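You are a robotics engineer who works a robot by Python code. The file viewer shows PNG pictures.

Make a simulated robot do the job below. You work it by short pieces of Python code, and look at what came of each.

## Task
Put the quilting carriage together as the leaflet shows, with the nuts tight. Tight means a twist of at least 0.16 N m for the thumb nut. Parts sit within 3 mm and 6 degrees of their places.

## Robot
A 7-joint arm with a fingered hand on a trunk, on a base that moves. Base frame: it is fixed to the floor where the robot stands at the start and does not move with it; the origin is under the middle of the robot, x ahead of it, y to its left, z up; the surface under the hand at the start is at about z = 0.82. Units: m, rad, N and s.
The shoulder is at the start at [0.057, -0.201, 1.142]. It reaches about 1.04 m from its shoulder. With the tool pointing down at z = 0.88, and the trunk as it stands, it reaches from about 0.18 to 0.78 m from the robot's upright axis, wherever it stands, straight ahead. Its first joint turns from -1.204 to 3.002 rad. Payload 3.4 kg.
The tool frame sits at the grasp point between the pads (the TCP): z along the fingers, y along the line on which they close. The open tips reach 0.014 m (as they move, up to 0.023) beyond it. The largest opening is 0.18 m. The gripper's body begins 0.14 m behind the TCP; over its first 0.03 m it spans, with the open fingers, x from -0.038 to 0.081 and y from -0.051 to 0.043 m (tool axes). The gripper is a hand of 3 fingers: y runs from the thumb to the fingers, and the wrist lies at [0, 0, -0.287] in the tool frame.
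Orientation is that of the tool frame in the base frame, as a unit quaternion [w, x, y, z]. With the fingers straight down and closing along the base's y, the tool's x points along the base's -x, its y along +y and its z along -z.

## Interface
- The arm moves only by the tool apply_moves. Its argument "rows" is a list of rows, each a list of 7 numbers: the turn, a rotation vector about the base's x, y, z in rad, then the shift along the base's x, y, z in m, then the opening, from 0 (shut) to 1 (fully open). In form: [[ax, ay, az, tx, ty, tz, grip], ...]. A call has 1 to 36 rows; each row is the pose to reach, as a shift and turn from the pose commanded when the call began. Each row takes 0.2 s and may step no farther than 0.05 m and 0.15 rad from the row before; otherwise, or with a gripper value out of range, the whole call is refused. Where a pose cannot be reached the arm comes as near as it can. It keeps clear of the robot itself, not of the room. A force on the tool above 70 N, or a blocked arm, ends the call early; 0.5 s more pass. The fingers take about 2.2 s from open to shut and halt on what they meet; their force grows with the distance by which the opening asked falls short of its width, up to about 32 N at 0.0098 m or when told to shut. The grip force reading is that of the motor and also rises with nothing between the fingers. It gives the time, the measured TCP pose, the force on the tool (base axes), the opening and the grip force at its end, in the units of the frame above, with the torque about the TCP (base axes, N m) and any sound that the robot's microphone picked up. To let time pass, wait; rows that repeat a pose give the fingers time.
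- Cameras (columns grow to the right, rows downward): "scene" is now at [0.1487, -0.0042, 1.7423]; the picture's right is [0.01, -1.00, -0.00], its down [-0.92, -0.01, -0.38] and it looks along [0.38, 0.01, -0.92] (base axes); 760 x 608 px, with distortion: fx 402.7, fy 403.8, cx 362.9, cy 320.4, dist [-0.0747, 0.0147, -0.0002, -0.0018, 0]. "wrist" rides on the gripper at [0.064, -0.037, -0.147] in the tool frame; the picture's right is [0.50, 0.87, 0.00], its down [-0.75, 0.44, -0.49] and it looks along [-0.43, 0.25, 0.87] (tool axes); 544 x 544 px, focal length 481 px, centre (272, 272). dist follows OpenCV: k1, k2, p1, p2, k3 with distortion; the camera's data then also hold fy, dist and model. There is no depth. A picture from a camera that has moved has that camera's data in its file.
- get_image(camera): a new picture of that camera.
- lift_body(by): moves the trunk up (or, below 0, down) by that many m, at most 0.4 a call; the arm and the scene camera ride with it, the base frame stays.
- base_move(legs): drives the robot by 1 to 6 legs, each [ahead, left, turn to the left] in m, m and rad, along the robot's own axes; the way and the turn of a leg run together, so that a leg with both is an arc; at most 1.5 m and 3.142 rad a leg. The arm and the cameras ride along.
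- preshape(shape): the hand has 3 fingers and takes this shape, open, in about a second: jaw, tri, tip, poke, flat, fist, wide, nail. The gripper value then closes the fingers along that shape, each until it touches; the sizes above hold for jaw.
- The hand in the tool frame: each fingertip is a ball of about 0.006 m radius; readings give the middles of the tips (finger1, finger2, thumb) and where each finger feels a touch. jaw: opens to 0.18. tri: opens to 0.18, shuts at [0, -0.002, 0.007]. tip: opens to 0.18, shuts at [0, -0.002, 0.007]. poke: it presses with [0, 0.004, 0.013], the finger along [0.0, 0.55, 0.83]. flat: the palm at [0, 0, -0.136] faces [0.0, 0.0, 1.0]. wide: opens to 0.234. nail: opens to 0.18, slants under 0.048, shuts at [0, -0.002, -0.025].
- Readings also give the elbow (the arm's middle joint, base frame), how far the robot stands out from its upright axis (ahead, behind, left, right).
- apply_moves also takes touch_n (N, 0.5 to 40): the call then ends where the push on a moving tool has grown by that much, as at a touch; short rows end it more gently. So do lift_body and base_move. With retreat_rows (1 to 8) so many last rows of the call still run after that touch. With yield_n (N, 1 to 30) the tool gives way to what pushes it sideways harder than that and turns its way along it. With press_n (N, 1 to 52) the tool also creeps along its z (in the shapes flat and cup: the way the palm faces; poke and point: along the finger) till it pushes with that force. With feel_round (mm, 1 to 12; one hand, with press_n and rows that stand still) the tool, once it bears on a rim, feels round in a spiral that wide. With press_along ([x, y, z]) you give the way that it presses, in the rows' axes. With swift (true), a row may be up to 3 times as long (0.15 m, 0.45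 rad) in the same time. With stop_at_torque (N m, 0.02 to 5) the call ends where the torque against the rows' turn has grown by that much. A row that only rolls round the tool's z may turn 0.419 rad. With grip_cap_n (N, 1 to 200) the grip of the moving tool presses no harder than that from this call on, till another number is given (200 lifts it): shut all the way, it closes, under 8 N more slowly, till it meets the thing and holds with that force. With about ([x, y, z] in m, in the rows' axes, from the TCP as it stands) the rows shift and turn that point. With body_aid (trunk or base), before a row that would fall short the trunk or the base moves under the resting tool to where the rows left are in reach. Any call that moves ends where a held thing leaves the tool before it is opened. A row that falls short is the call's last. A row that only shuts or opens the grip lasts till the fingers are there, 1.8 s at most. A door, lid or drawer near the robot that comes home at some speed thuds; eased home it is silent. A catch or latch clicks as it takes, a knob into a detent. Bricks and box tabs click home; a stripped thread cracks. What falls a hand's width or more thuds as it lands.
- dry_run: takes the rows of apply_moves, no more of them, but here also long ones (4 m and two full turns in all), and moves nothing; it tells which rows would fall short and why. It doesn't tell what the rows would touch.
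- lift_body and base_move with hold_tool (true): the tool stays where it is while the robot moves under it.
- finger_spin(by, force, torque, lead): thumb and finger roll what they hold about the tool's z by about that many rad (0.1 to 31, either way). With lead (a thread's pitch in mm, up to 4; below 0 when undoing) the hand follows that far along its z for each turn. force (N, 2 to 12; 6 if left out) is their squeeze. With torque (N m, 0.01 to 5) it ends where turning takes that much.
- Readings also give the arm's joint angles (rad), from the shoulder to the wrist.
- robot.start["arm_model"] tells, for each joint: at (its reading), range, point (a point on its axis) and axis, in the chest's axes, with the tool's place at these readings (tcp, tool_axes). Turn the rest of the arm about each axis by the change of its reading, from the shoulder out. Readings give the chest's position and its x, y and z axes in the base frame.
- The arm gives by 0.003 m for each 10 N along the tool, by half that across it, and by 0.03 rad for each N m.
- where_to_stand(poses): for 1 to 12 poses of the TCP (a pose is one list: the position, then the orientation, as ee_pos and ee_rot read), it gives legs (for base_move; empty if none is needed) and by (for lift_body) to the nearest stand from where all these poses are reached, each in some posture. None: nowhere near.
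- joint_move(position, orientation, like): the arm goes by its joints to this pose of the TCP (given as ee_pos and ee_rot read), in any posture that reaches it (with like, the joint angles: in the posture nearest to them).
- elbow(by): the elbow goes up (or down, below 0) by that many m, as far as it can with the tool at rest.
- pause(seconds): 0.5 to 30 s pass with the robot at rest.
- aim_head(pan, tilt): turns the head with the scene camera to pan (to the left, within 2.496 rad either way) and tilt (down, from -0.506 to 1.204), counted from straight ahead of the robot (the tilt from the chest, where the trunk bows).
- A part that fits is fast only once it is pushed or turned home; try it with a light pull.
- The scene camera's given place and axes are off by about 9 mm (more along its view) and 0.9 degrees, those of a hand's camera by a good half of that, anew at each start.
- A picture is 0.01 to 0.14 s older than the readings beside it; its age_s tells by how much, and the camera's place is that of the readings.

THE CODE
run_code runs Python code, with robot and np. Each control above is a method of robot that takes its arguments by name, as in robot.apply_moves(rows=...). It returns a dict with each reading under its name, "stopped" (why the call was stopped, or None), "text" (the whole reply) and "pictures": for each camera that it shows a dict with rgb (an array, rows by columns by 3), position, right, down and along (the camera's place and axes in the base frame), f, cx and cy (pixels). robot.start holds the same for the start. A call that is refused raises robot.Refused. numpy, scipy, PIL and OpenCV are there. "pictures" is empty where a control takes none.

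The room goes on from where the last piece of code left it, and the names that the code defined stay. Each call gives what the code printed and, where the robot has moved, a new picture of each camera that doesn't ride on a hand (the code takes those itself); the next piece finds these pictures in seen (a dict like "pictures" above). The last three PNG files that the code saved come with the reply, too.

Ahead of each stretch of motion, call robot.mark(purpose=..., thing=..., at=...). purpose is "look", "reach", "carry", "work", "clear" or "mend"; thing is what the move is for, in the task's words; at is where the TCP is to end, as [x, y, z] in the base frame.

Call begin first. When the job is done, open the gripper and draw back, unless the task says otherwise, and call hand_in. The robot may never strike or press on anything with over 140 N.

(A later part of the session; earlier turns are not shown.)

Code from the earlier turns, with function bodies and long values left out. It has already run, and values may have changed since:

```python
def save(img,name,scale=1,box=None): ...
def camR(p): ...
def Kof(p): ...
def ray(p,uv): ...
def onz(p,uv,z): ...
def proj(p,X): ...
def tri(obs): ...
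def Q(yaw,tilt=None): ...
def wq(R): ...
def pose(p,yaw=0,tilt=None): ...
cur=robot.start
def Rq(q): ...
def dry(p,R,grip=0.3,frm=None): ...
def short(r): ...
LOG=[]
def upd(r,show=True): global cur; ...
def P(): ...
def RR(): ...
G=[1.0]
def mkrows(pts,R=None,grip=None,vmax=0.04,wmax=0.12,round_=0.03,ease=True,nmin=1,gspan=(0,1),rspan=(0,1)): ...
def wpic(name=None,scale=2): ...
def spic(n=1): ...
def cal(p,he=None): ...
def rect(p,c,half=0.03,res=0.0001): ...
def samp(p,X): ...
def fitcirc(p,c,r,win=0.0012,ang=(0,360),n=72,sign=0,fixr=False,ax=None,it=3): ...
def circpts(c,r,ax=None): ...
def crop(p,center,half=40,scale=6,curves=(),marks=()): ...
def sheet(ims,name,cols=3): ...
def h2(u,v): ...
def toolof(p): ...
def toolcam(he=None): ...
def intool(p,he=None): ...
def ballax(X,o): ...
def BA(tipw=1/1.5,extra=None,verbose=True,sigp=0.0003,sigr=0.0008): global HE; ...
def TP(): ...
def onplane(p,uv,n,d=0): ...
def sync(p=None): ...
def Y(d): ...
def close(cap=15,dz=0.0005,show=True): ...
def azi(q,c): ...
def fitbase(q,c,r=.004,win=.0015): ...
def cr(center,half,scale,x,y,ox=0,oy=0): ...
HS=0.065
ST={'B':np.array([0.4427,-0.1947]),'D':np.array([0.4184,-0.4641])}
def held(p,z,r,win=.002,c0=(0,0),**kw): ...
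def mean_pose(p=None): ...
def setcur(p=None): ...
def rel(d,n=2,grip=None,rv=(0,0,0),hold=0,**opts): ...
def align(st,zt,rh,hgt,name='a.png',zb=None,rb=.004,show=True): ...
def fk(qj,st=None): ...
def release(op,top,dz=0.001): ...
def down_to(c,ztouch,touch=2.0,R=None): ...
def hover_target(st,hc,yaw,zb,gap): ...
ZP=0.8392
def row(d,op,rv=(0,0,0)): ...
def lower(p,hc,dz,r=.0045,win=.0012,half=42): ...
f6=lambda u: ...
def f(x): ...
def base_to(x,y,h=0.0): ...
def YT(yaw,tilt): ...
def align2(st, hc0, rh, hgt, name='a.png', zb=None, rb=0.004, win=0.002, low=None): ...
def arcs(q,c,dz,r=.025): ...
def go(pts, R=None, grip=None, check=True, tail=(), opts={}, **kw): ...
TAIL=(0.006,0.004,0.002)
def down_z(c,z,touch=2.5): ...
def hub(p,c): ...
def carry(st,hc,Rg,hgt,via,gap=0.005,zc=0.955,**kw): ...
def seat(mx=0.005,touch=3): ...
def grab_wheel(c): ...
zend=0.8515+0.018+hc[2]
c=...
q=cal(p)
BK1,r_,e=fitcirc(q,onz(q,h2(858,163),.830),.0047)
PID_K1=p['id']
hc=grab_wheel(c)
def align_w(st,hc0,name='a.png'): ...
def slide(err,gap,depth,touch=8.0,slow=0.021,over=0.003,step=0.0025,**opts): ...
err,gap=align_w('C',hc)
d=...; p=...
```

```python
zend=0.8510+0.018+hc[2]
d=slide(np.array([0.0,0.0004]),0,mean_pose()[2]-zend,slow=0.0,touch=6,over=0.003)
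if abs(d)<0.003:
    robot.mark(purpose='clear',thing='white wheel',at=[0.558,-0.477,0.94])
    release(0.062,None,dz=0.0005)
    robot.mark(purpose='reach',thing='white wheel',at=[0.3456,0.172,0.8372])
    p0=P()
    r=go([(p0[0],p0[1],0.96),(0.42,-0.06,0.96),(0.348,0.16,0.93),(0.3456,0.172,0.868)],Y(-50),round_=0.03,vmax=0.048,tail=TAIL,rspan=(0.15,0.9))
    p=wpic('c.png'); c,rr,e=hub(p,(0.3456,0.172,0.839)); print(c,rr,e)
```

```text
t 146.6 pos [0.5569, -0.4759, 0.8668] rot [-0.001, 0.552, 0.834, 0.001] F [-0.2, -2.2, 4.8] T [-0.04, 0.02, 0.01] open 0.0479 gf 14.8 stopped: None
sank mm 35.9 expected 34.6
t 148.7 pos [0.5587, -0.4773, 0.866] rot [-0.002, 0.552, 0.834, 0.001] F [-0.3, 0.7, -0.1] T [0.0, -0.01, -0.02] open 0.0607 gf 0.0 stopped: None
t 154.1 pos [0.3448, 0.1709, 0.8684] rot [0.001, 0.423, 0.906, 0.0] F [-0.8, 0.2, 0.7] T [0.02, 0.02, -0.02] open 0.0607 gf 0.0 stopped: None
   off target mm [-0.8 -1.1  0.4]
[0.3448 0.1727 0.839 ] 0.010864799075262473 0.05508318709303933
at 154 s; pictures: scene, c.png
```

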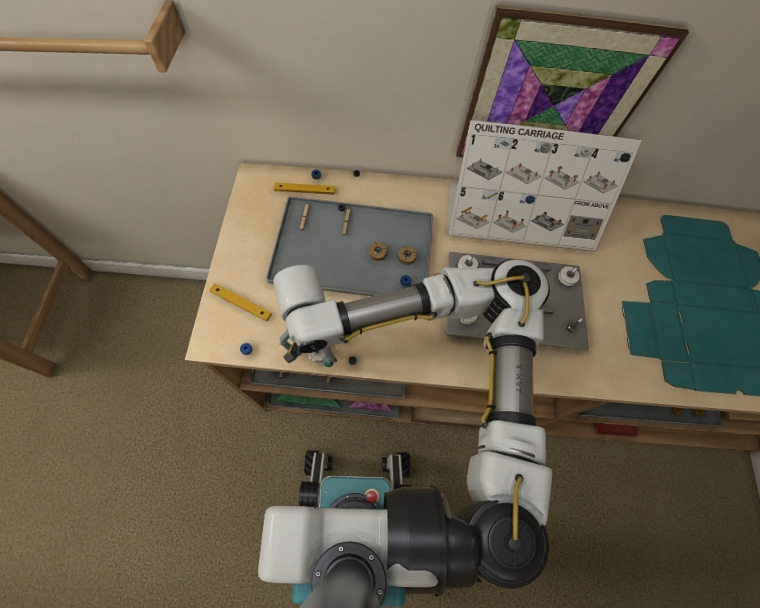

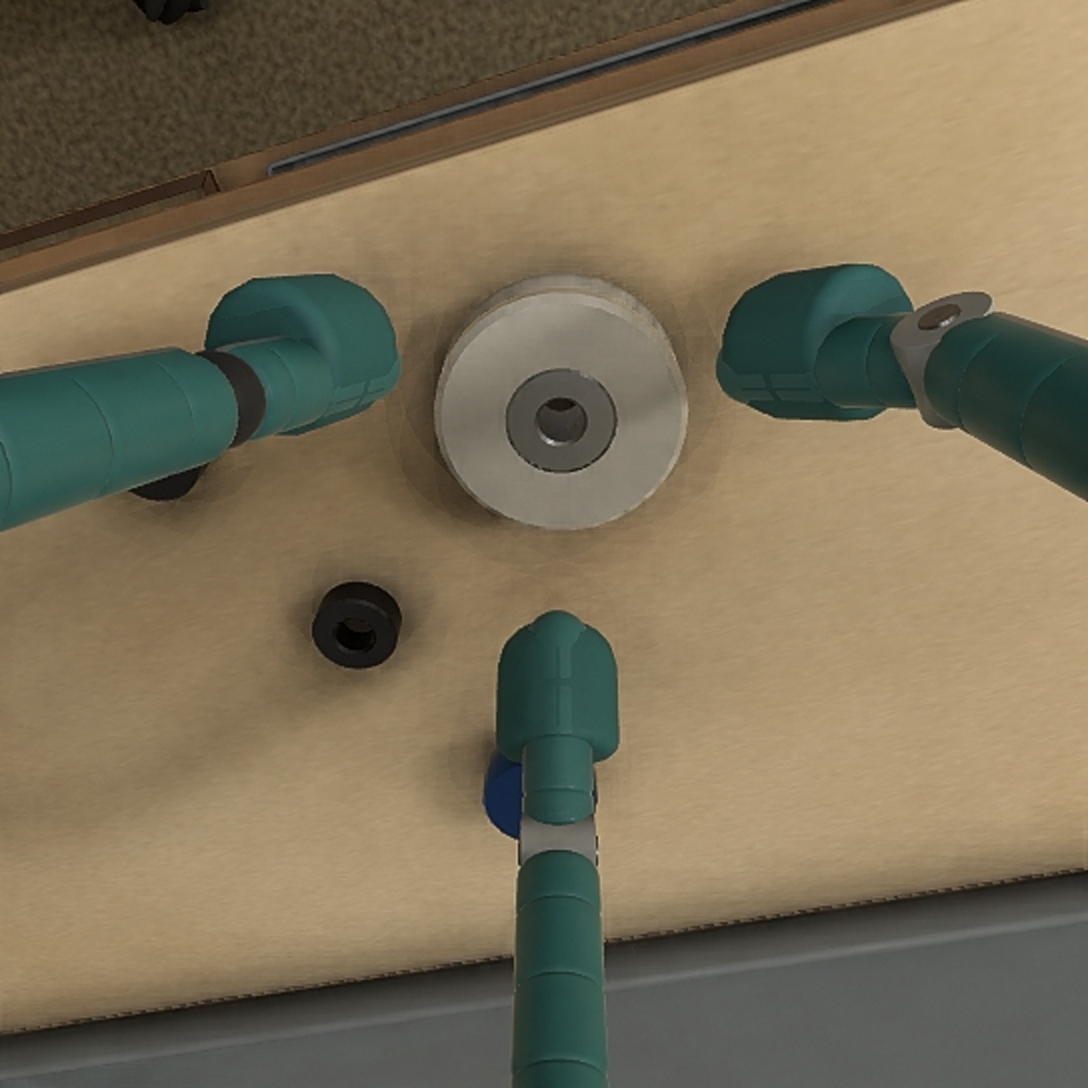

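```python
PID_K2=p['id']
hc=grab_wheel(c)
robot.mark(purpose='carry',thing='white wheel',at=[0.419,-0.464,0.868])
r=carry('D',hc,Y(-67),.018,[(0.39,0.0,0.96)])
err,gap=align_w('D',hc)
q=cal(LOG[PID_K2]); ck,r_,e=fitcirc(q,np.r_[BK1[:2],.831],.0047); a=azi(q,ck); co,ro,e=fitcirc(q,ck,.0105,ang=(a+90,a+270)); print(ck,r_,co,ro)
print(tri([(cal(LOG[PID_K1]),proj(cal(LOG[PID_K1]),BK1)),(q,proj(q,ck))]))
sheet([crop(q,proj(q,ck),35,12,[circpts(co,ro),arcs(q,co,.008,ro),arcs(q,co,.010,ro)])],'b.png')
```

```text
t 156.2 pos [0.344, 0.1732, 0.8377] rot [0.001, 0.423, 0.906, 0.0] F [-0.6, 0.0, 0.0] T [0.02, 0.02, 0.0] open 0.0607 gf 0.0 stopped: None
t 157.4 pos [0.344, 0.1733, 0.8373] rot [0.001, 0.423, 0.906, 0.0] F [0.2, 0.0, -0.1] T [0.01, 0.03, 0.0] open 0.0493 gf 15.0 stopped: None
touch [[0.0209, 0.0125, 0.0063], [-0.0209, 0.0127, 0.0062], [-0.0002, -0.0251, 0.0058]]
tips [[0.0237, 0.014, 0.0063], [-0.0241, 0.0138, 0.0061], [0.0003, -0.0278, 0.0062]]
held [ 0.1686 -0.2319 -1.9263] 0.010946608104076496 0.14374577246232811
t 162.9 pos [0.4178, -0.4659, 0.9249] rot [0.001, 0.55, 0.835, 0.0] F [-0.1, -0.7, 0.0] T [0.0, -0.01, 0.01] open 0.0479 gf 15.7 stopped: None
   off target mm [-1.1794 -1.6355 -0.3737]
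tcp [ 0.4188 -0.4652  0.9251] hole [-0.1172  0.8305 -1.9243] 10.91 0.13 spacer [ 0.4179 -0.4637  0.8397] 0.02 gap mm 4.8 err vis [-1.7033  1.2693] err map [-0.4172  1.1281]
[0.3816 0.1097 0.831 ] 0.004652890740097613 [0.381  0.1096 0.831 ] 0.009818522815477505
[0.3837 0.1084 0.828 ]
at 163 s; pictures: scene, a.png, b.png
```

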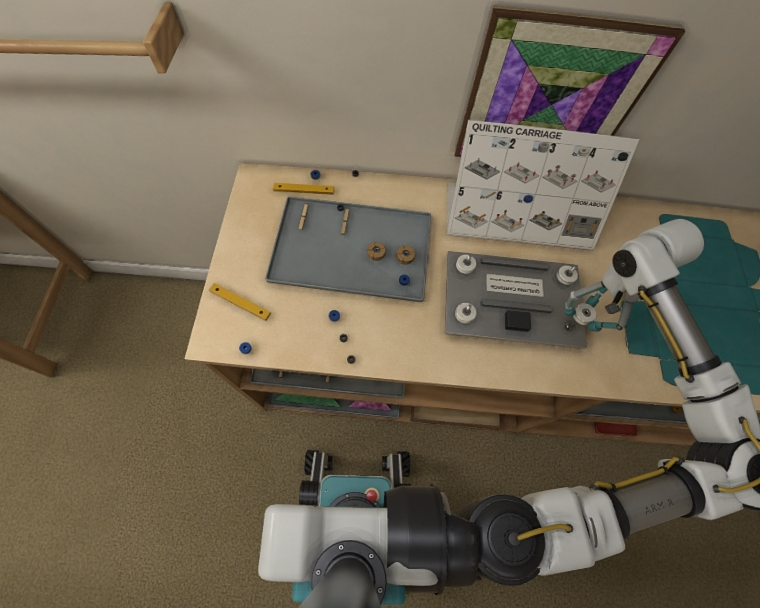

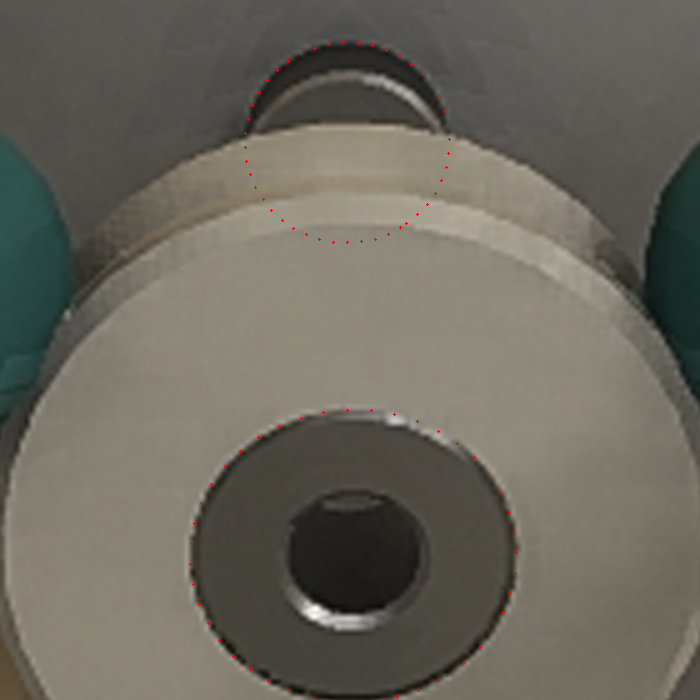

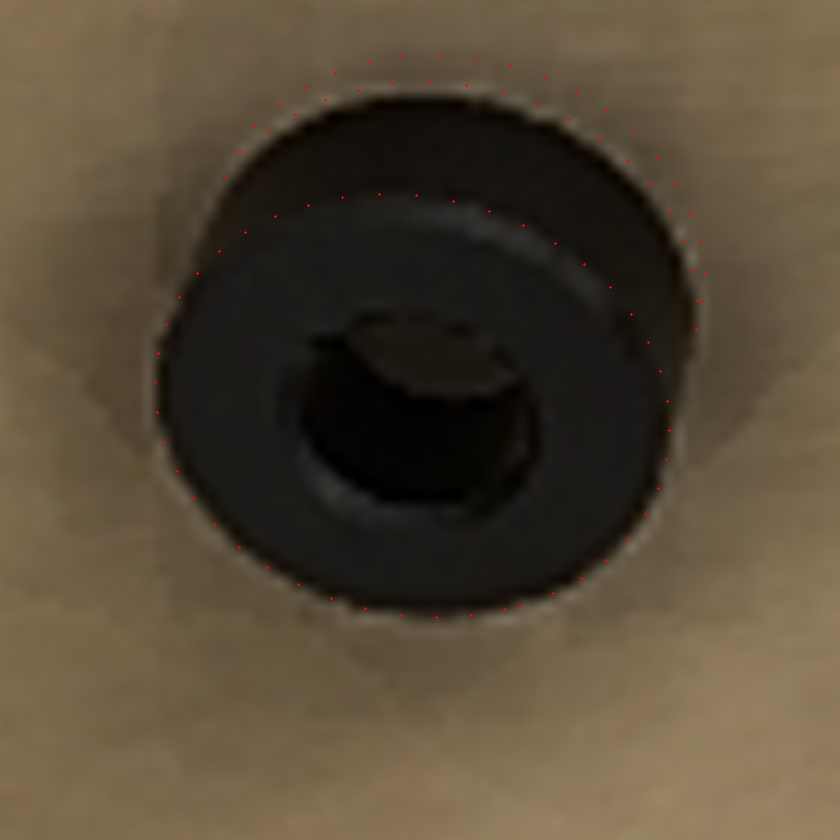

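```python
d=slide(np.array([-0.0008,0.0009]),gap,HS-0.012,touch=18,over=0.002)
p=wpic(); sheet([crop(p,(275,250),110,4)],'b.png')
```

```text
t 165.2 pos [0.4183, -0.4635, 0.9194] rot [0.0, 0.55, 0.835, 0.001] F [-1.0, 1.6, 4.3] T [0.04, -0.01, 0.0] open 0.0484 gf 14.8 stopped: stopped in row 9: the force on the tool changed by as much as was asked; the commanded pose now lies on the row's line, as far along as the tool got
sank mm 5.6 expected 57.7
at 165 s; pictures: scene, b.png
```

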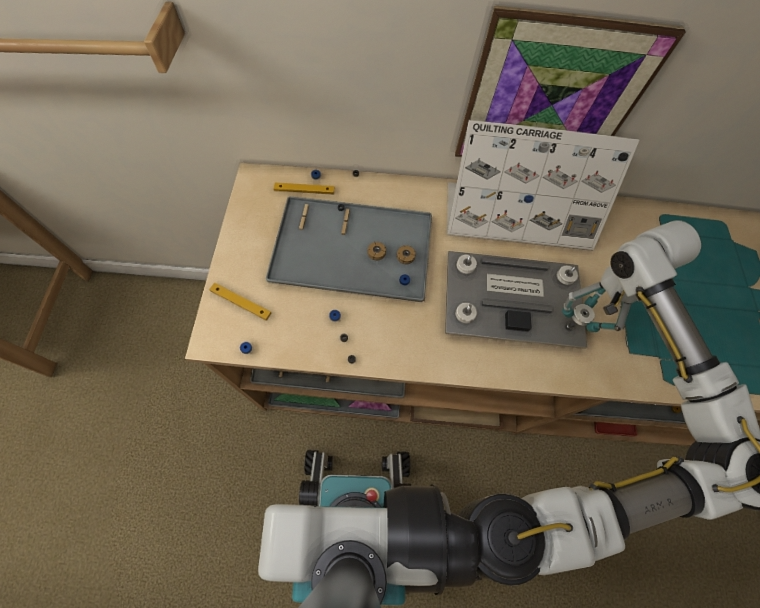

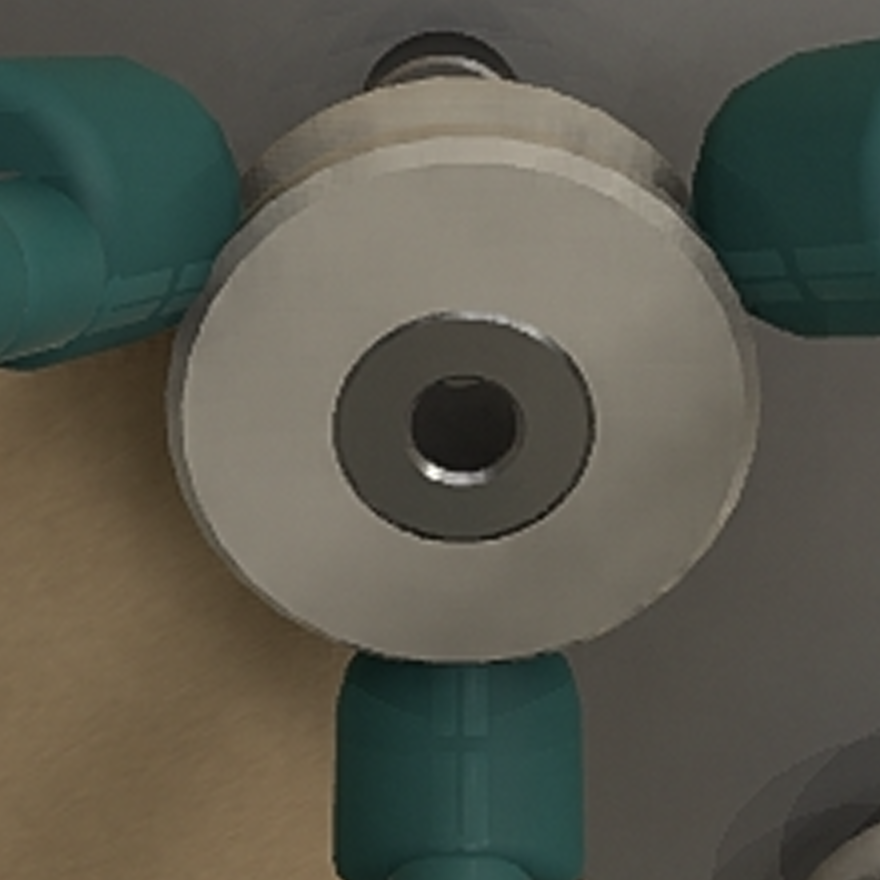

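```python
def wheel_pose(p,hc0):
    # fit centre and tilt from hub ring, top rim and lower rim
    q=cal(p); t,R=toolof(p); h,rr,e=hub(p,t+R@hc0); a=azi(q,h)
    ct,rt,e1=fitcirc(q,h-[0,0,.001],.025,win=.0012,ang=(a+110,a+250),n=40,fixr=True,sign=-1)
    cb,rb,e2=fitcirc(q,h-[0,0,.017],.025,win=.0015,ang=(a-40,a+40),n=40,fixr=True,sign=-1)
    return h,(ct-h)[:2]*1e3,(cb-h)[:2]*1e3,round(e1,2),round(e2,2),a,R.T@(h-t)*1e3
for i in range(len(LOG)-12,len(LOG)):
    try: print(i,LOG[i]['t'],wheel_pose(LOG[i],hc))
    except Exception as e: print(i,e)
err,gap=align_w('D',hc); print(cur['fingertips'],cur['touch'])
```

```text
39 124.0 (array([ 0.4418, -0.1945,  0.9255]), array([-0.3165,  0.7414]), array([-0.1203,  0.102 ]), 0.28, 0.2, np.float64(144.84271171279178), array([-0.0023,  1.0183, -1.9246]))
40 126.5 (array([ 0.4437, -0.1942,  0.9033]), array([-0.2662,  0.7073]), array([-0.1488,  0.0905]), 0.31, 0.11, np.float64(144.9117292862266), array([-0.071 ,  0.9432, -1.9243]))
41 128.9 (array([ 0.4426, -0.1954,  0.8678]), array([-0.2381, -0.0964]), array([-0.2126,  0.0157]), 0.24, 0.04, np.float64(145.33019688300067), array([ 0.2166,  1.6264, -1.9242]))
42 133.2 (array([0.3869, 0.0381, 0.8704]), array([ 1.7077, -0.1453]), array([0.9167, 2.1841]), 0.2, 0.49, np.float64(143.90420545719934), array([ 0.6157,  0.0606, -1.9288]))
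43 136.3 (array([0.3814, 0.0386, 0.8401]), array([-0.7054,  0.5837]), array([ 0.4762, -0.1454]), 0.43, 0.25, np.float64(143.7962663356305), array([ 0.7673, -0.0381, -1.9288]))
44 141.2 (array([ 0.5573, -0.4757,  0.9283]), array([-0.7662,  0.9145]), array([ 0.1523, -0.1981]), 0.4, 0.03, np.float64(144.46832040418957), array([ 0.9797, -0.0979, -1.9244]))
45 141.2 (array([ 0.5573, -0.4757,  0.9283]), array([-0.7705,  0.8897]), array([ 0.1496, -0.2062]), 0.38, 0.03, np.float64(144.46816150666538), array([ 0.9805, -0.0986, -1.9244]))
46 144.2 (array([ 0.5586, -0.4766,  0.9048]), array([-0.6466,  1.0121]), array([ 0.2219, -0.0606]), 0.3, 0.03, np.float64(144.19161664025987), array([ 0.7292, -0.3562, -1.9243]))
47 154.1 (array([0.3466, 0.1708, 0.8686]), array([ 0.3883, -0.052 ]), array([-1.6517, -3.5722]), 0.37, 0.08, np.float64(160.61952603321137), array([-2.2421,  0.9209, -1.9168]))
48 157.4 (array([0.3439, 0.1731, 0.8388]), array([-0.7827,  0.4699]), array([0.5687, 0.1228]), 0.48, 0.23, np.float64(160.69790132961074), array([ 0.1639, -0.2334, -1.9263]))
49 162.9 (array([ 0.4196, -0.465 ,  0.927 ]), array([-0.6032,  0.7196]), array([ 0.1114, -0.2533]), 0.42, 0.16, np.float64(144.4716090446393), array([-0.1172,  0.8305, -1.9243]))
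50 165.2 (array([ 0.4212, -0.4635,  0.9209]), array([-0.7773,  0.8156]), array([-0.2323, -0.0842]), 0.29, 0.1, np.float64(144.81094395525528), array([-0.5522,  1.1944, -1.9206]))
tcp [ 0.4199 -0.4635  0.919 ] hole [-0.5524  1.1945 -1.9206] 10.94 0.19 spacer [ 0.4187 -0.4639  0.8397] 0.04 gap mm -1.3 err vis [-2.5138 -0.3631] err map [-1.6881 -0.6774]
[[0.0237, 0.0157, 0.0061], [-0.0252, 0.0148, 0.006], [-0.0005, -0.0262, 0.0052]] [[0.0203, 0.0139, 0.0054], [-0.0223, 0.013, 0.0061], [-0.001, -0.0245, 0.0056]]
at 165 s; pictures: a.png
```

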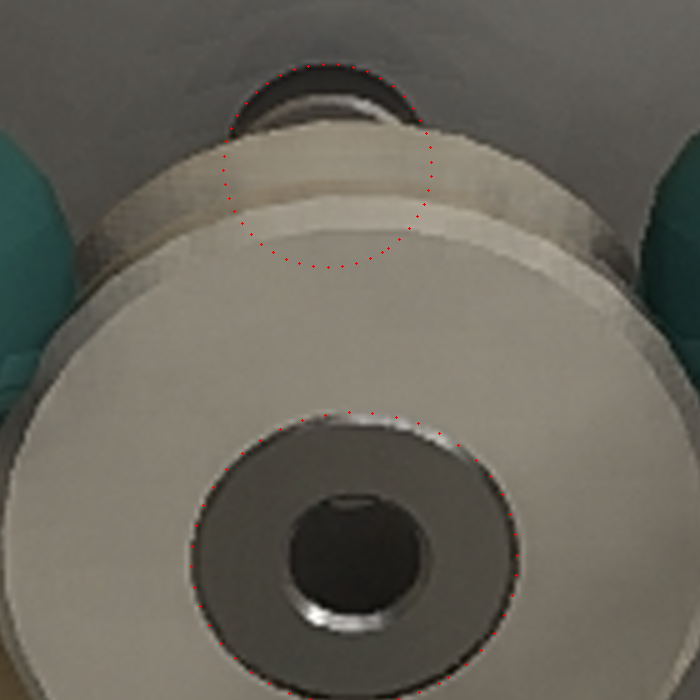

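```python
robot.mark(purpose='mend',thing='white wheel',at=[0.4175,-0.464,0.868])
r=upd(robot.apply_moves(rows=[[0,0,0,0,0,0.0025,0],[0,0,0,-0.0018,-0.0006,0.004,0],[0,0,0,-0.0018,-0.0006,0.004,0]]))
hc=np.array([-0.0003,0.001,-0.0025])
err,gap=align_w('D',hc); print(wheel_pose(LOG[-1],hc))
```

```text
t 166.1 pos [0.4191, -0.464, 0.9211] rot [0.001, 0.55, 0.835, 0.0] F [0.2, 0.6, -0.3] T [-0.02, 0.0, 0.0] open 0.0484 gf 15.2 stopped: None
tcp [ 0.4185 -0.4625  0.9198] hole [-0.246   0.598  -2.5013] 10.86 0.22 spacer [ 0.4185 -0.4624  0.8397] 0.05 gap mm 0.1 err vis [-0.6377  0.0915] err map [-0.7563 -0.9652]
(array([ 0.4192, -0.4625,  0.9223]), array([-0.8545,  0.8431]), array([ 0.0303, -0.1912]), 0.25, 0.04, np.float64(144.62187293941662), array([-0.246 ,  0.598 , -2.5013]))
at 166 s; pictures: scene, a.png
```

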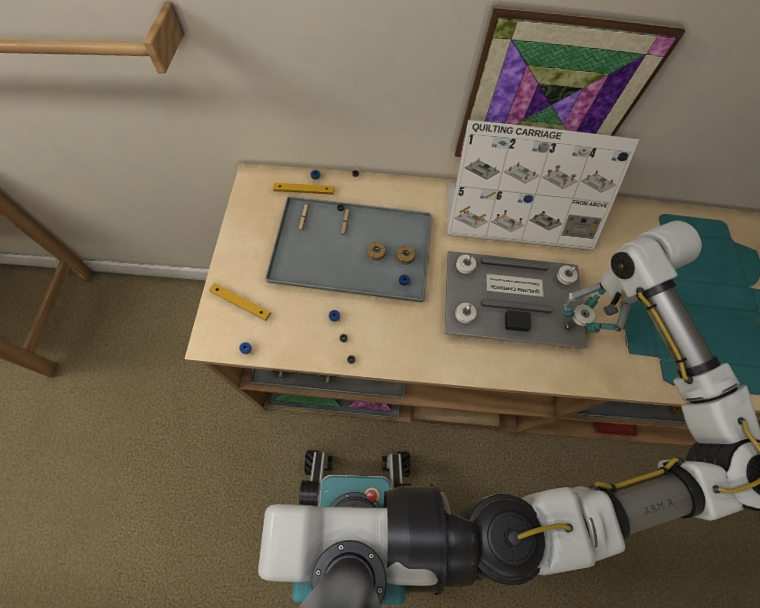

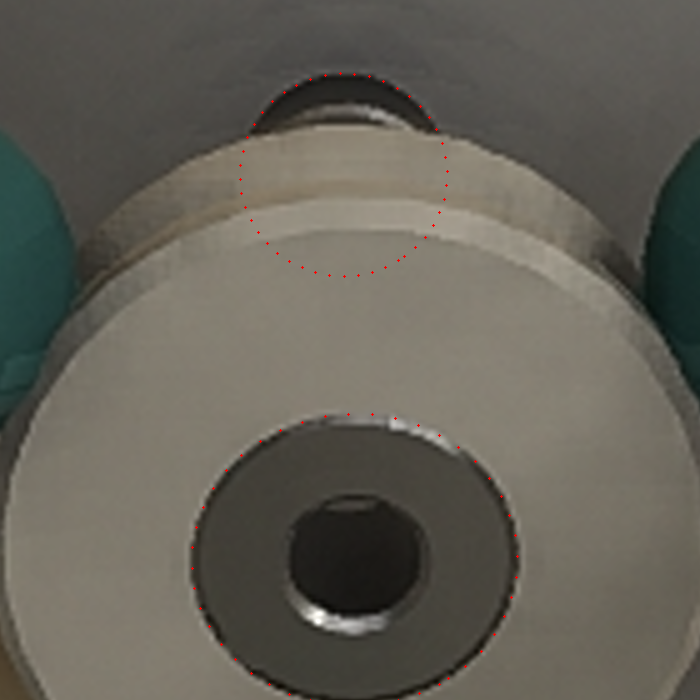

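```python
robot.mark(purpose='carry',thing='white wheel',at=[0.418,-0.464,0.867])
def enter(err,gap,depth=0.007,touch=5):
    tot=gap+depth; n=int(np.ceil(tot/0.002)); zs=np.linspace(0,tot,n+1)[1:]
    r=upd(robot.apply_moves(rows=[[0,0,0,float(err[0]),float(err[1]),-float(z),G[0]] for z in zs],touch_n=touch)); return r['stopped'] is None
def run_down(zend,touch=18,over=0.0015):
    tot=P()[2]-zend+over; zs=[]; z=0
    while z<tot-1e-6:
        z=min(tot,z+(0.003 if z<0.012 else 0.005 if tot-z>0.008 else 0.002)); zs.append(z)
    r=upd(robot.apply_moves(rows=[[0,0,0,0,0,-float(z),G[0]] for z in zs],touch_n=touch)); print('above expected end, mm',round((P()[2]-zend)*1e3,1)); return P()[2]-zend
if enter(np.array([-0.0005,-0.0002]),gap):
    d=run_down(0.8510+0.018+hc[2])
p=wpic(); sheet([crop(p,(275,250),110,4)],'b.png')
```

```text
t 167.4 pos [0.4177, -0.4641, 0.9149] rot [0.001, 0.55, 0.835, -0.001] F [0.0, -0.8, -1.1] T [-0.01, -0.02, -0.02] open 0.0486 gf 14.5 stopped: None
t 169.5 pos [0.4159, -0.4657, 0.9037] rot [0.002, 0.55, 0.835, 0.001] F [0.9, 2.4, 4.7] T [0.03, -0.02, -0.02] open 0.0491 gf 15.0 stopped: stopped in row 8: the force on the tool changed by as much as was asked; the commanded pose now lies on the row's line, as far along as the tool got
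above expected end, mm 37.2
at 170 s; pictures: scene, b.png
```

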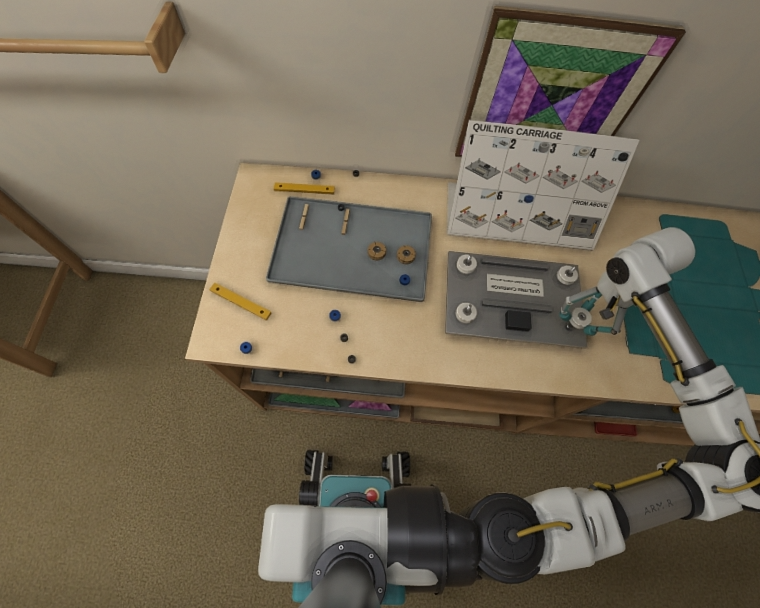

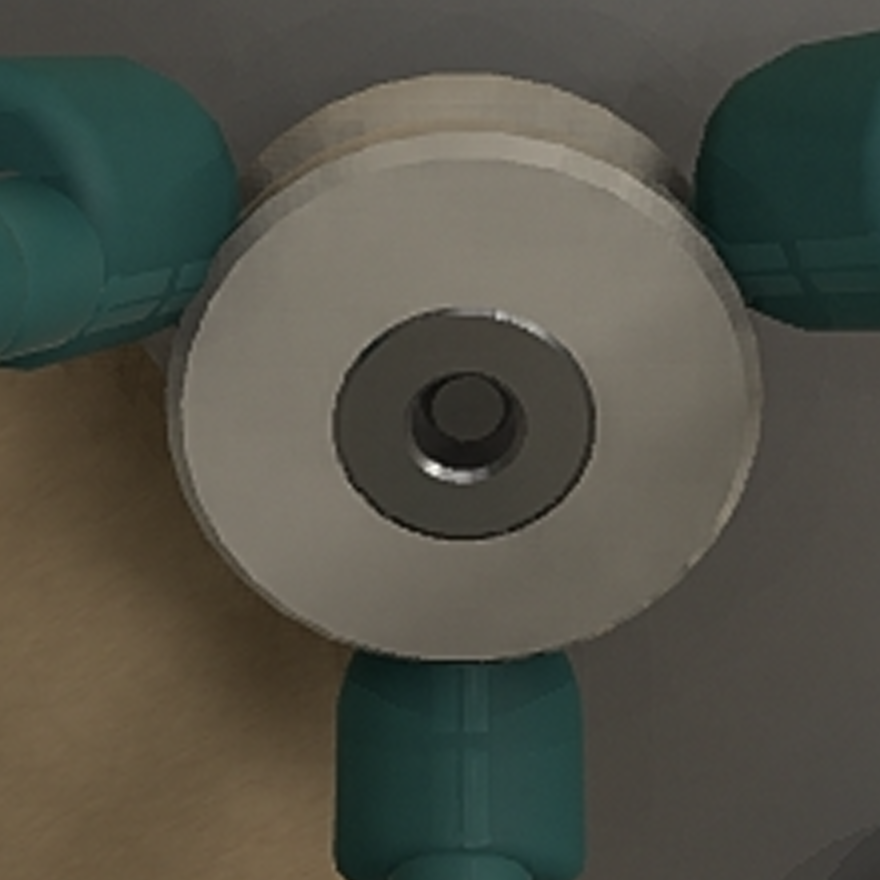

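```python
rows=[[0,0,0,0.0005,0.0006,0.001,0],[0,0,0,0.001,0.0012,0.001,0]]+[[0,0,0,0.001,0.0012,-0.0015*k,0] for k in range(1,5)]
r=upd(robot.apply_moves(rows=rows,touch_n=10))
if not r['stopped']: d=run_down(0.8510+0.018+hc[2],touch=6,over=0.003)
p=wpic(); sheet([crop(p,(275,250),110,4)],'b.png')
```

```text
t 171.3 pos [0.4163, -0.4636, 0.8946] rot [0.001, 0.55, 0.835, 0.0] F [0.3, -0.5, -0.5] T [0.01, -0.01, -0.02] open 0.0489 gf 15.2 stopped: None
t 173.4 pos [0.4172, -0.4644, 0.8668] rot [0.001, 0.55, 0.835, 0.0] F [-0.3, -0.5, 3.5] T [-0.03, -0.07, 0.01] open 0.0484 gf 14.6 stopped: None
above expected end, mm 0.3
at 173 s; pictures: scene, b.png
```

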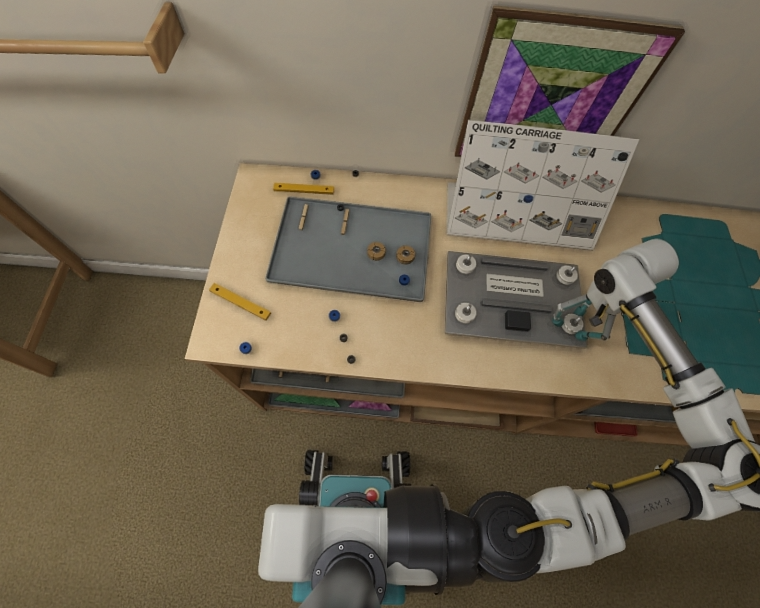

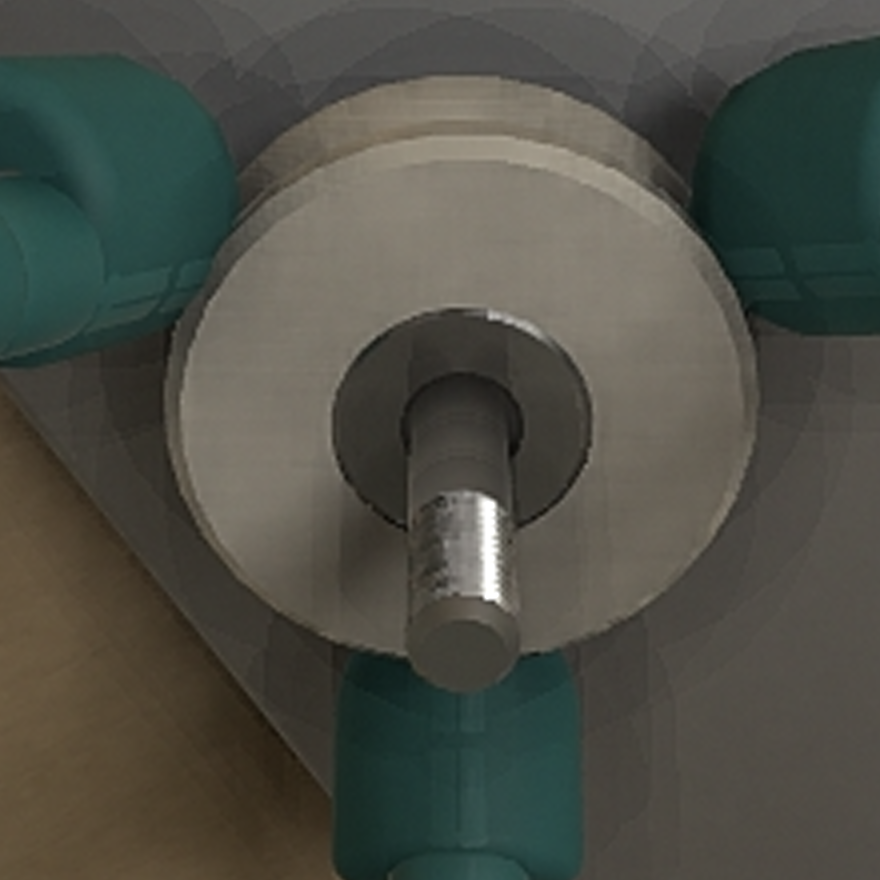

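```python
robot.mark(purpose='clear',thing='white wheel',at=[0.417,-0.464,0.94])
release(0.062,None,dz=0.0005)
robot.mark(purpose='reach',thing='black spacer',at=[0.327,0.088,0.8345])
p0=P()
r=go([(p0[0],p0[1],0.96),(0.385,-0.08,0.955),(0.332,0.075,0.92),(0.328,0.088,0.858)],Y(-67),grip=0.034/0.18,round_=0.03,vmax=0.048,tail=TAIL,gspan=(0.3,0.7))
p=wpic('c.png'); q=cal(p)
def blk(q,c,win=.003):
    c=np.array(c,float); a=azi(q,c)
    c1,r1,e1=fitcirc(q,c,.010,win=win,ang=(a+100,a+260),fixr=True,sign=1,it=4)
    c2,r2,e2=fitcirc(q,c1,.0046,win=.0008)
    return c1,c2,r2,e1,e2
c,c2,r2,e1,e2=blk(q,(0.3275,0.088,0.8284)); print(c,c2,r2,e1,e2)
sheet([crop(q,proj(q,c),50,8,[circpts(c,.01),circpts(c2,r2)])],'b.png')
```

```text
t 174.8 pos [0.4185, -0.4625, 0.864] rot [0.001, 0.55, 0.835, 0.0] F [1.3, -0.3, 0.0] T [0.05, 0.01, -0.02] open 0.0621 gf 0.0 stopped: None
t 179.9 pos [0.3256, 0.0867, 0.8576] rot [-0.001, 0.551, 0.835, 0.0] F [-0.5, -0.1, 0.4] T [-0.01, 0.0, 0.02] open 0.0344 gf 0.0 stopped: None
   off target mm [-2.4 -1.3 -0.4]
[0.3272 0.0871 0.8284] [0.3273 0.0871 0.8284] 0.004491729719306735 0.11259190990381213 0.18572959175351178
at 180 s; pictures: scene, c.png, b.png
```

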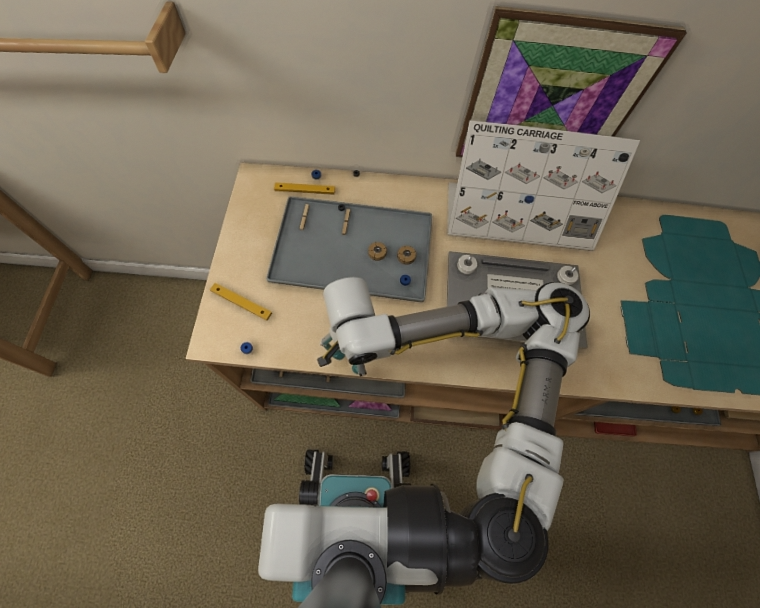

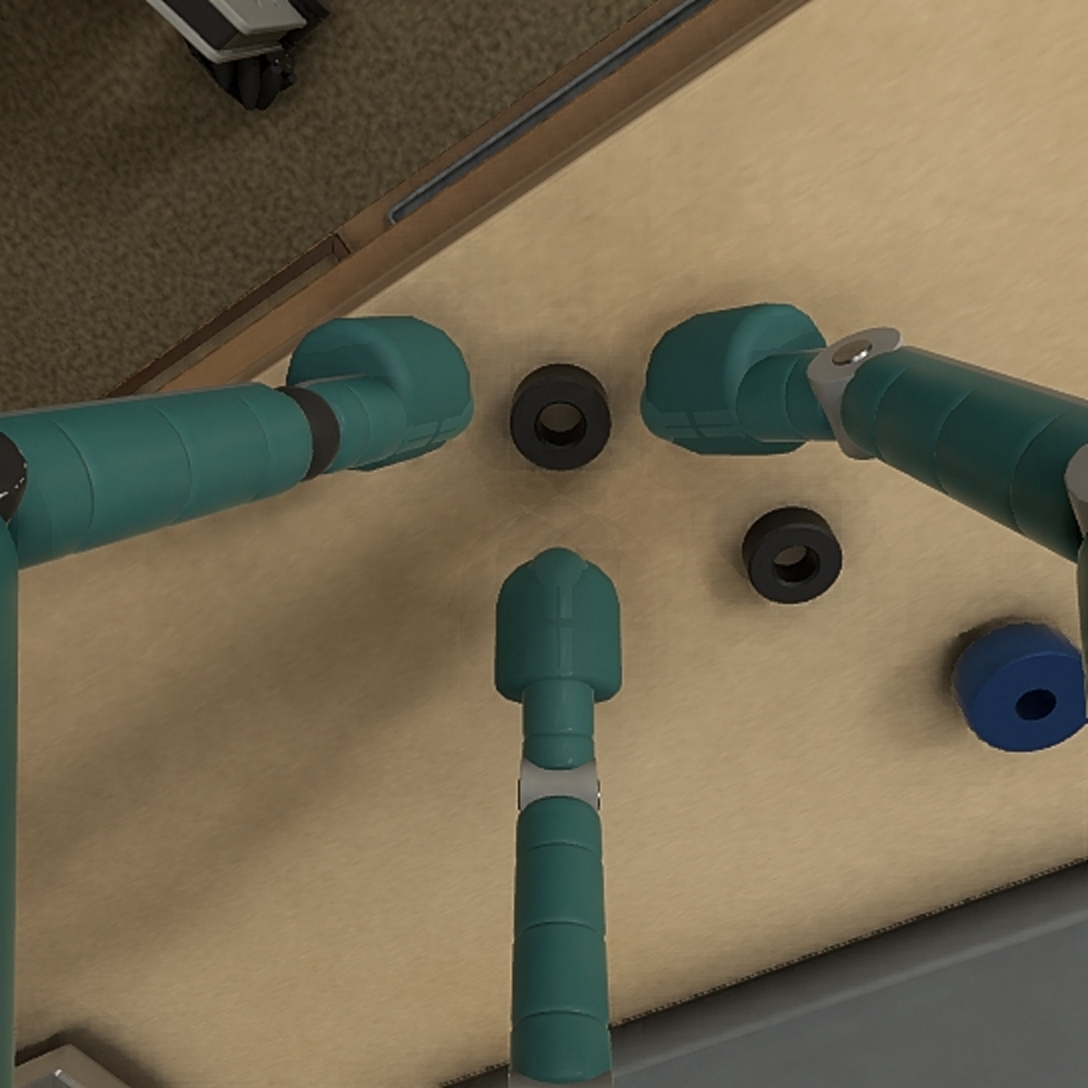

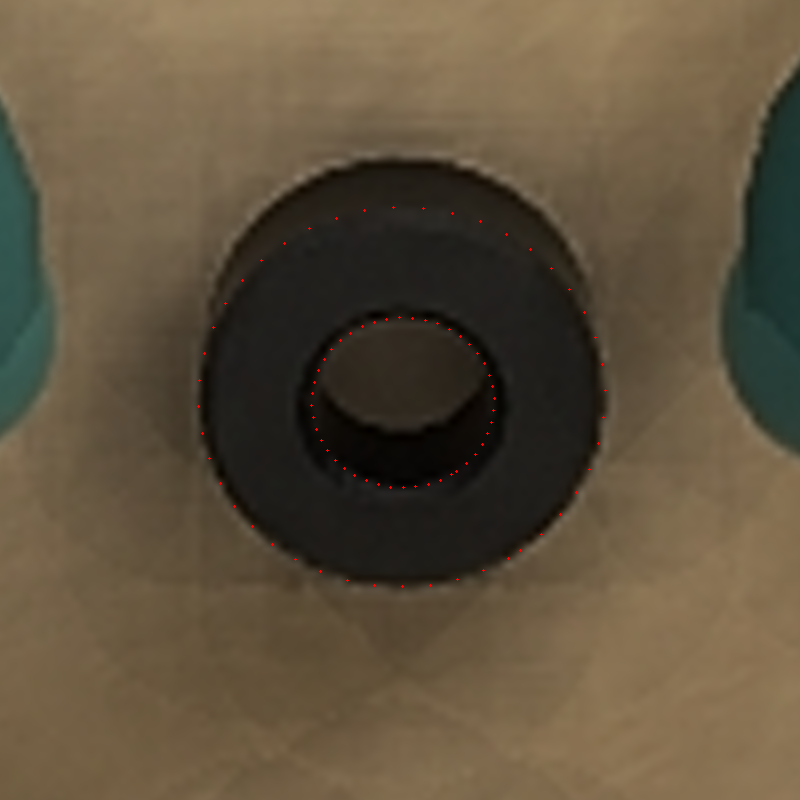

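```python
BK1=blk(q,(0.383,0.1085,0.8284))[0]; print(BK1); PID_N1=p['id']
def grab_flat(c,tg,ztouch=0.8345,cap=12,dz=0.0003):
    off=mean_pose()[:2]-np.array(tg[:2])      # part of this settles by itself
    down_to(np.array(c[:2])+0.6*off,ztouch); close(cap,dz=dz)
grab_flat(c,(0.328,0.088))
p=wpic(); t,R=toolof(p); q=cal(p)
def blkheld(p,h0,name=None,win=.002):
    q=cal(p); a=azi(q,h0)
    h,_,e1=fitcirc(q,h0,.0045,win=win,ang=(a-55,a+55),n=30,fixr=True,sign=-1)
    hb,_,e2=fitcirc(q,h-[0,0,.0068],.0045,win=.001,ang=(a+130,a+230),n=30,fixr=True,sign=-1)
    return h,hb,e1,e2
h,hb,e1,e2=blkheld(p,np.r_[t[:2],0.8284+t[2]-mean_pose()[2]]); hc=R.T@(h-t); print(hc*1e3,(hb-h)*1e3,e1,e2)
sheet([crop(q,proj(q,h),60,7,[circpts(h,.0045),circpts(hb,.0045),circpts(h,.01)])],'b.png')
```

```text
[0.3827 0.108  0.8284]
t 181.9 pos [0.3272, 0.0863, 0.8344] rot [-0.001, 0.554, 0.832, 0.0] F [-0.8, -0.5, 0.6] T [0.01, -0.01, 0.02] open 0.0345 gf 0.1 stopped: stopped in row 7: the force on the tool changed by as much as was asked; the commanded pose now lies on the row's line, as far along as the tool got
t 183.3 pos [0.3273, 0.0864, 0.8344] rot [-0.001, 0.554, 0.832, 0.0] F [-0.3, 0.9, -0.6] T [-0.03, 0.0, 0.01] open 0.024 gf 12.2 stopped: None
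touch [[0.008, 0.0045, 0.0059], [-0.0069, 0.0042, 0.0049], [0.0008, -0.0116, 0.005]]
tips [[0.0114, 0.0074, 0.006], [-0.0111, 0.0053, 0.0048], [0.0, -0.0164, 0.0055]]
[-0.0376 -1.7987  6.091 ] [-0.3138  0.0071 -6.8   ] 0.06847949568296977 0.06717650591082805
at 183 s; pictures: scene, b.png
```

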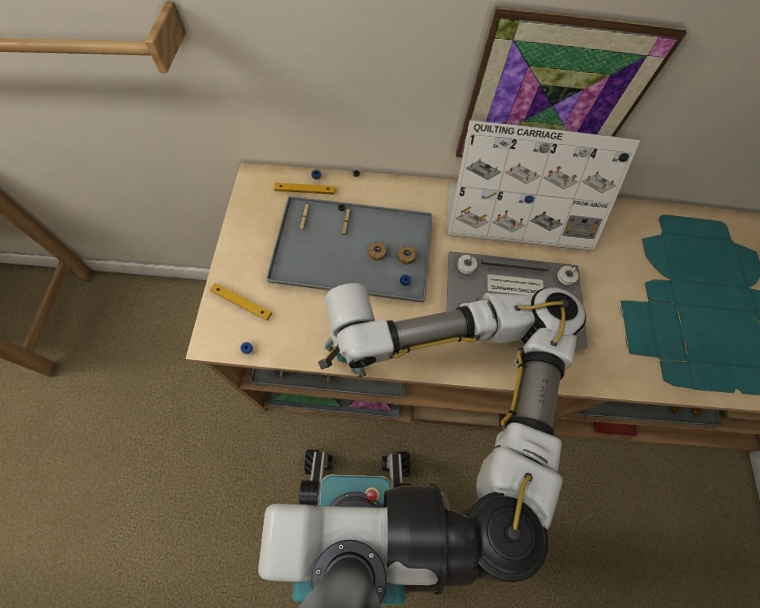

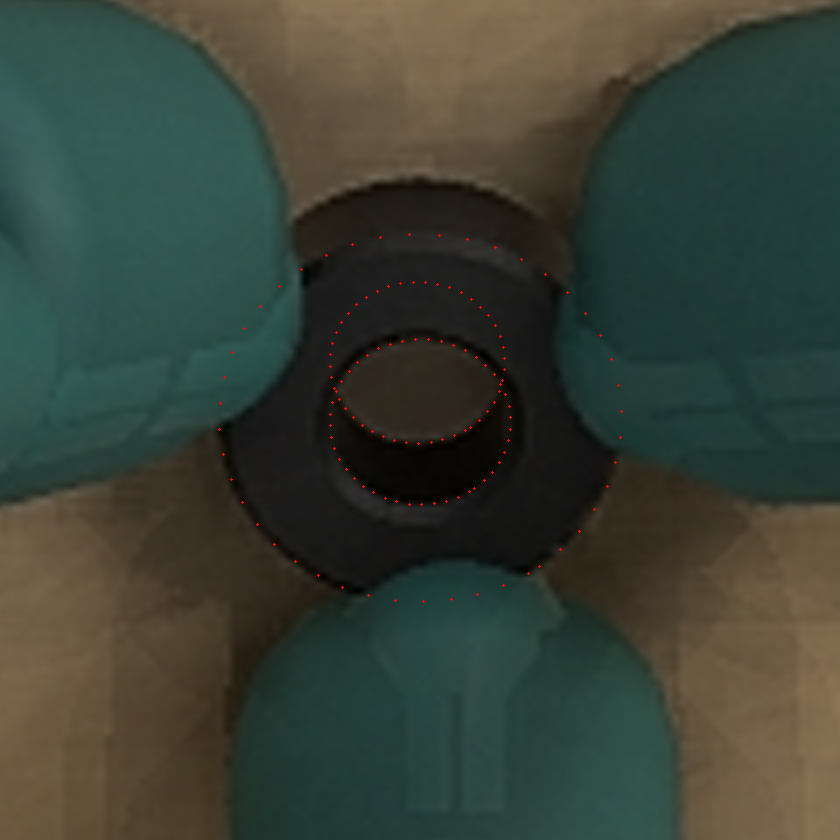

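```python
r=upd(robot.apply_moves(rows=[[0,0,0,0,0,-0.001,0],[0,0,0,0,0,-0.002,0],[0,0,0,0,0,-0.003,0]],grip_cap_n=2)); print(r['fingertips'],r.get('touch'))
r=upd(robot.apply_moves(rows=[[0,0,0,0,0,0.0003,0],[0,0,0,0,0,0.0006,0]],grip_cap_n=12)); print(r['fingertips'],r.get('touch'))
p=wpic(); t,R=toolof(p); q=cal(p)
h,hb,e1,e2=blkheld(p,np.r_[t[:2],0.8284+t[2]-mean_pose()[2]]); hc=R.T@(h-t); print(hc*1e3,(hb-h)*1e3,e1,e2,mean_pose())
sheet([crop(q,proj(q,h),60,7,[circpts(h,.0045),circpts(hb,.0045),circpts(h,.01)])],'b.png')
```

```text
t 184.5 pos [0.3273, 0.0862, 0.834] rot [-0.002, 0.554, 0.832, -0.001] F [0.1, 0.0, 1.4] T [0.0, -0.01, -0.02] open 0.0222 gf 2.0 stopped: None
[[0.012, 0.0067, 0.0063], [-0.0121, 0.0062, 0.0061], [-0.0001, -0.018, 0.0076]] [[0.0068, 0.004, 0.006], [-0.0083, 0.0037, 0.0065], [-0.0002, -0.0128, 0.0067]]
t 185.1 pos [0.3253, 0.0866, 0.8341] rot [-0.002, 0.554, 0.832, -0.001] F [0.3, 0.3, 0.5] T [-0.02, 0.01, 0.0] open 0.0221 gf 12.2 stopped: None
[[0.0103, 0.0062, 0.0051], [-0.0106, 0.0063, 0.0065], [-0.0006, -0.0161, 0.0063]] [[0.0071, 0.0042, 0.0062], [-0.0081, 0.0034, 0.007], [-0.0013, -0.0116, 0.0058]]
[-0.407  -2.2248  5.1082] [-0.2194  0.2346 -6.8   ] 0.09020295450315774 0.16678538908030763 [0.3267 0.0863 0.8335]
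at 185 s; pictures: scene, b.png
```

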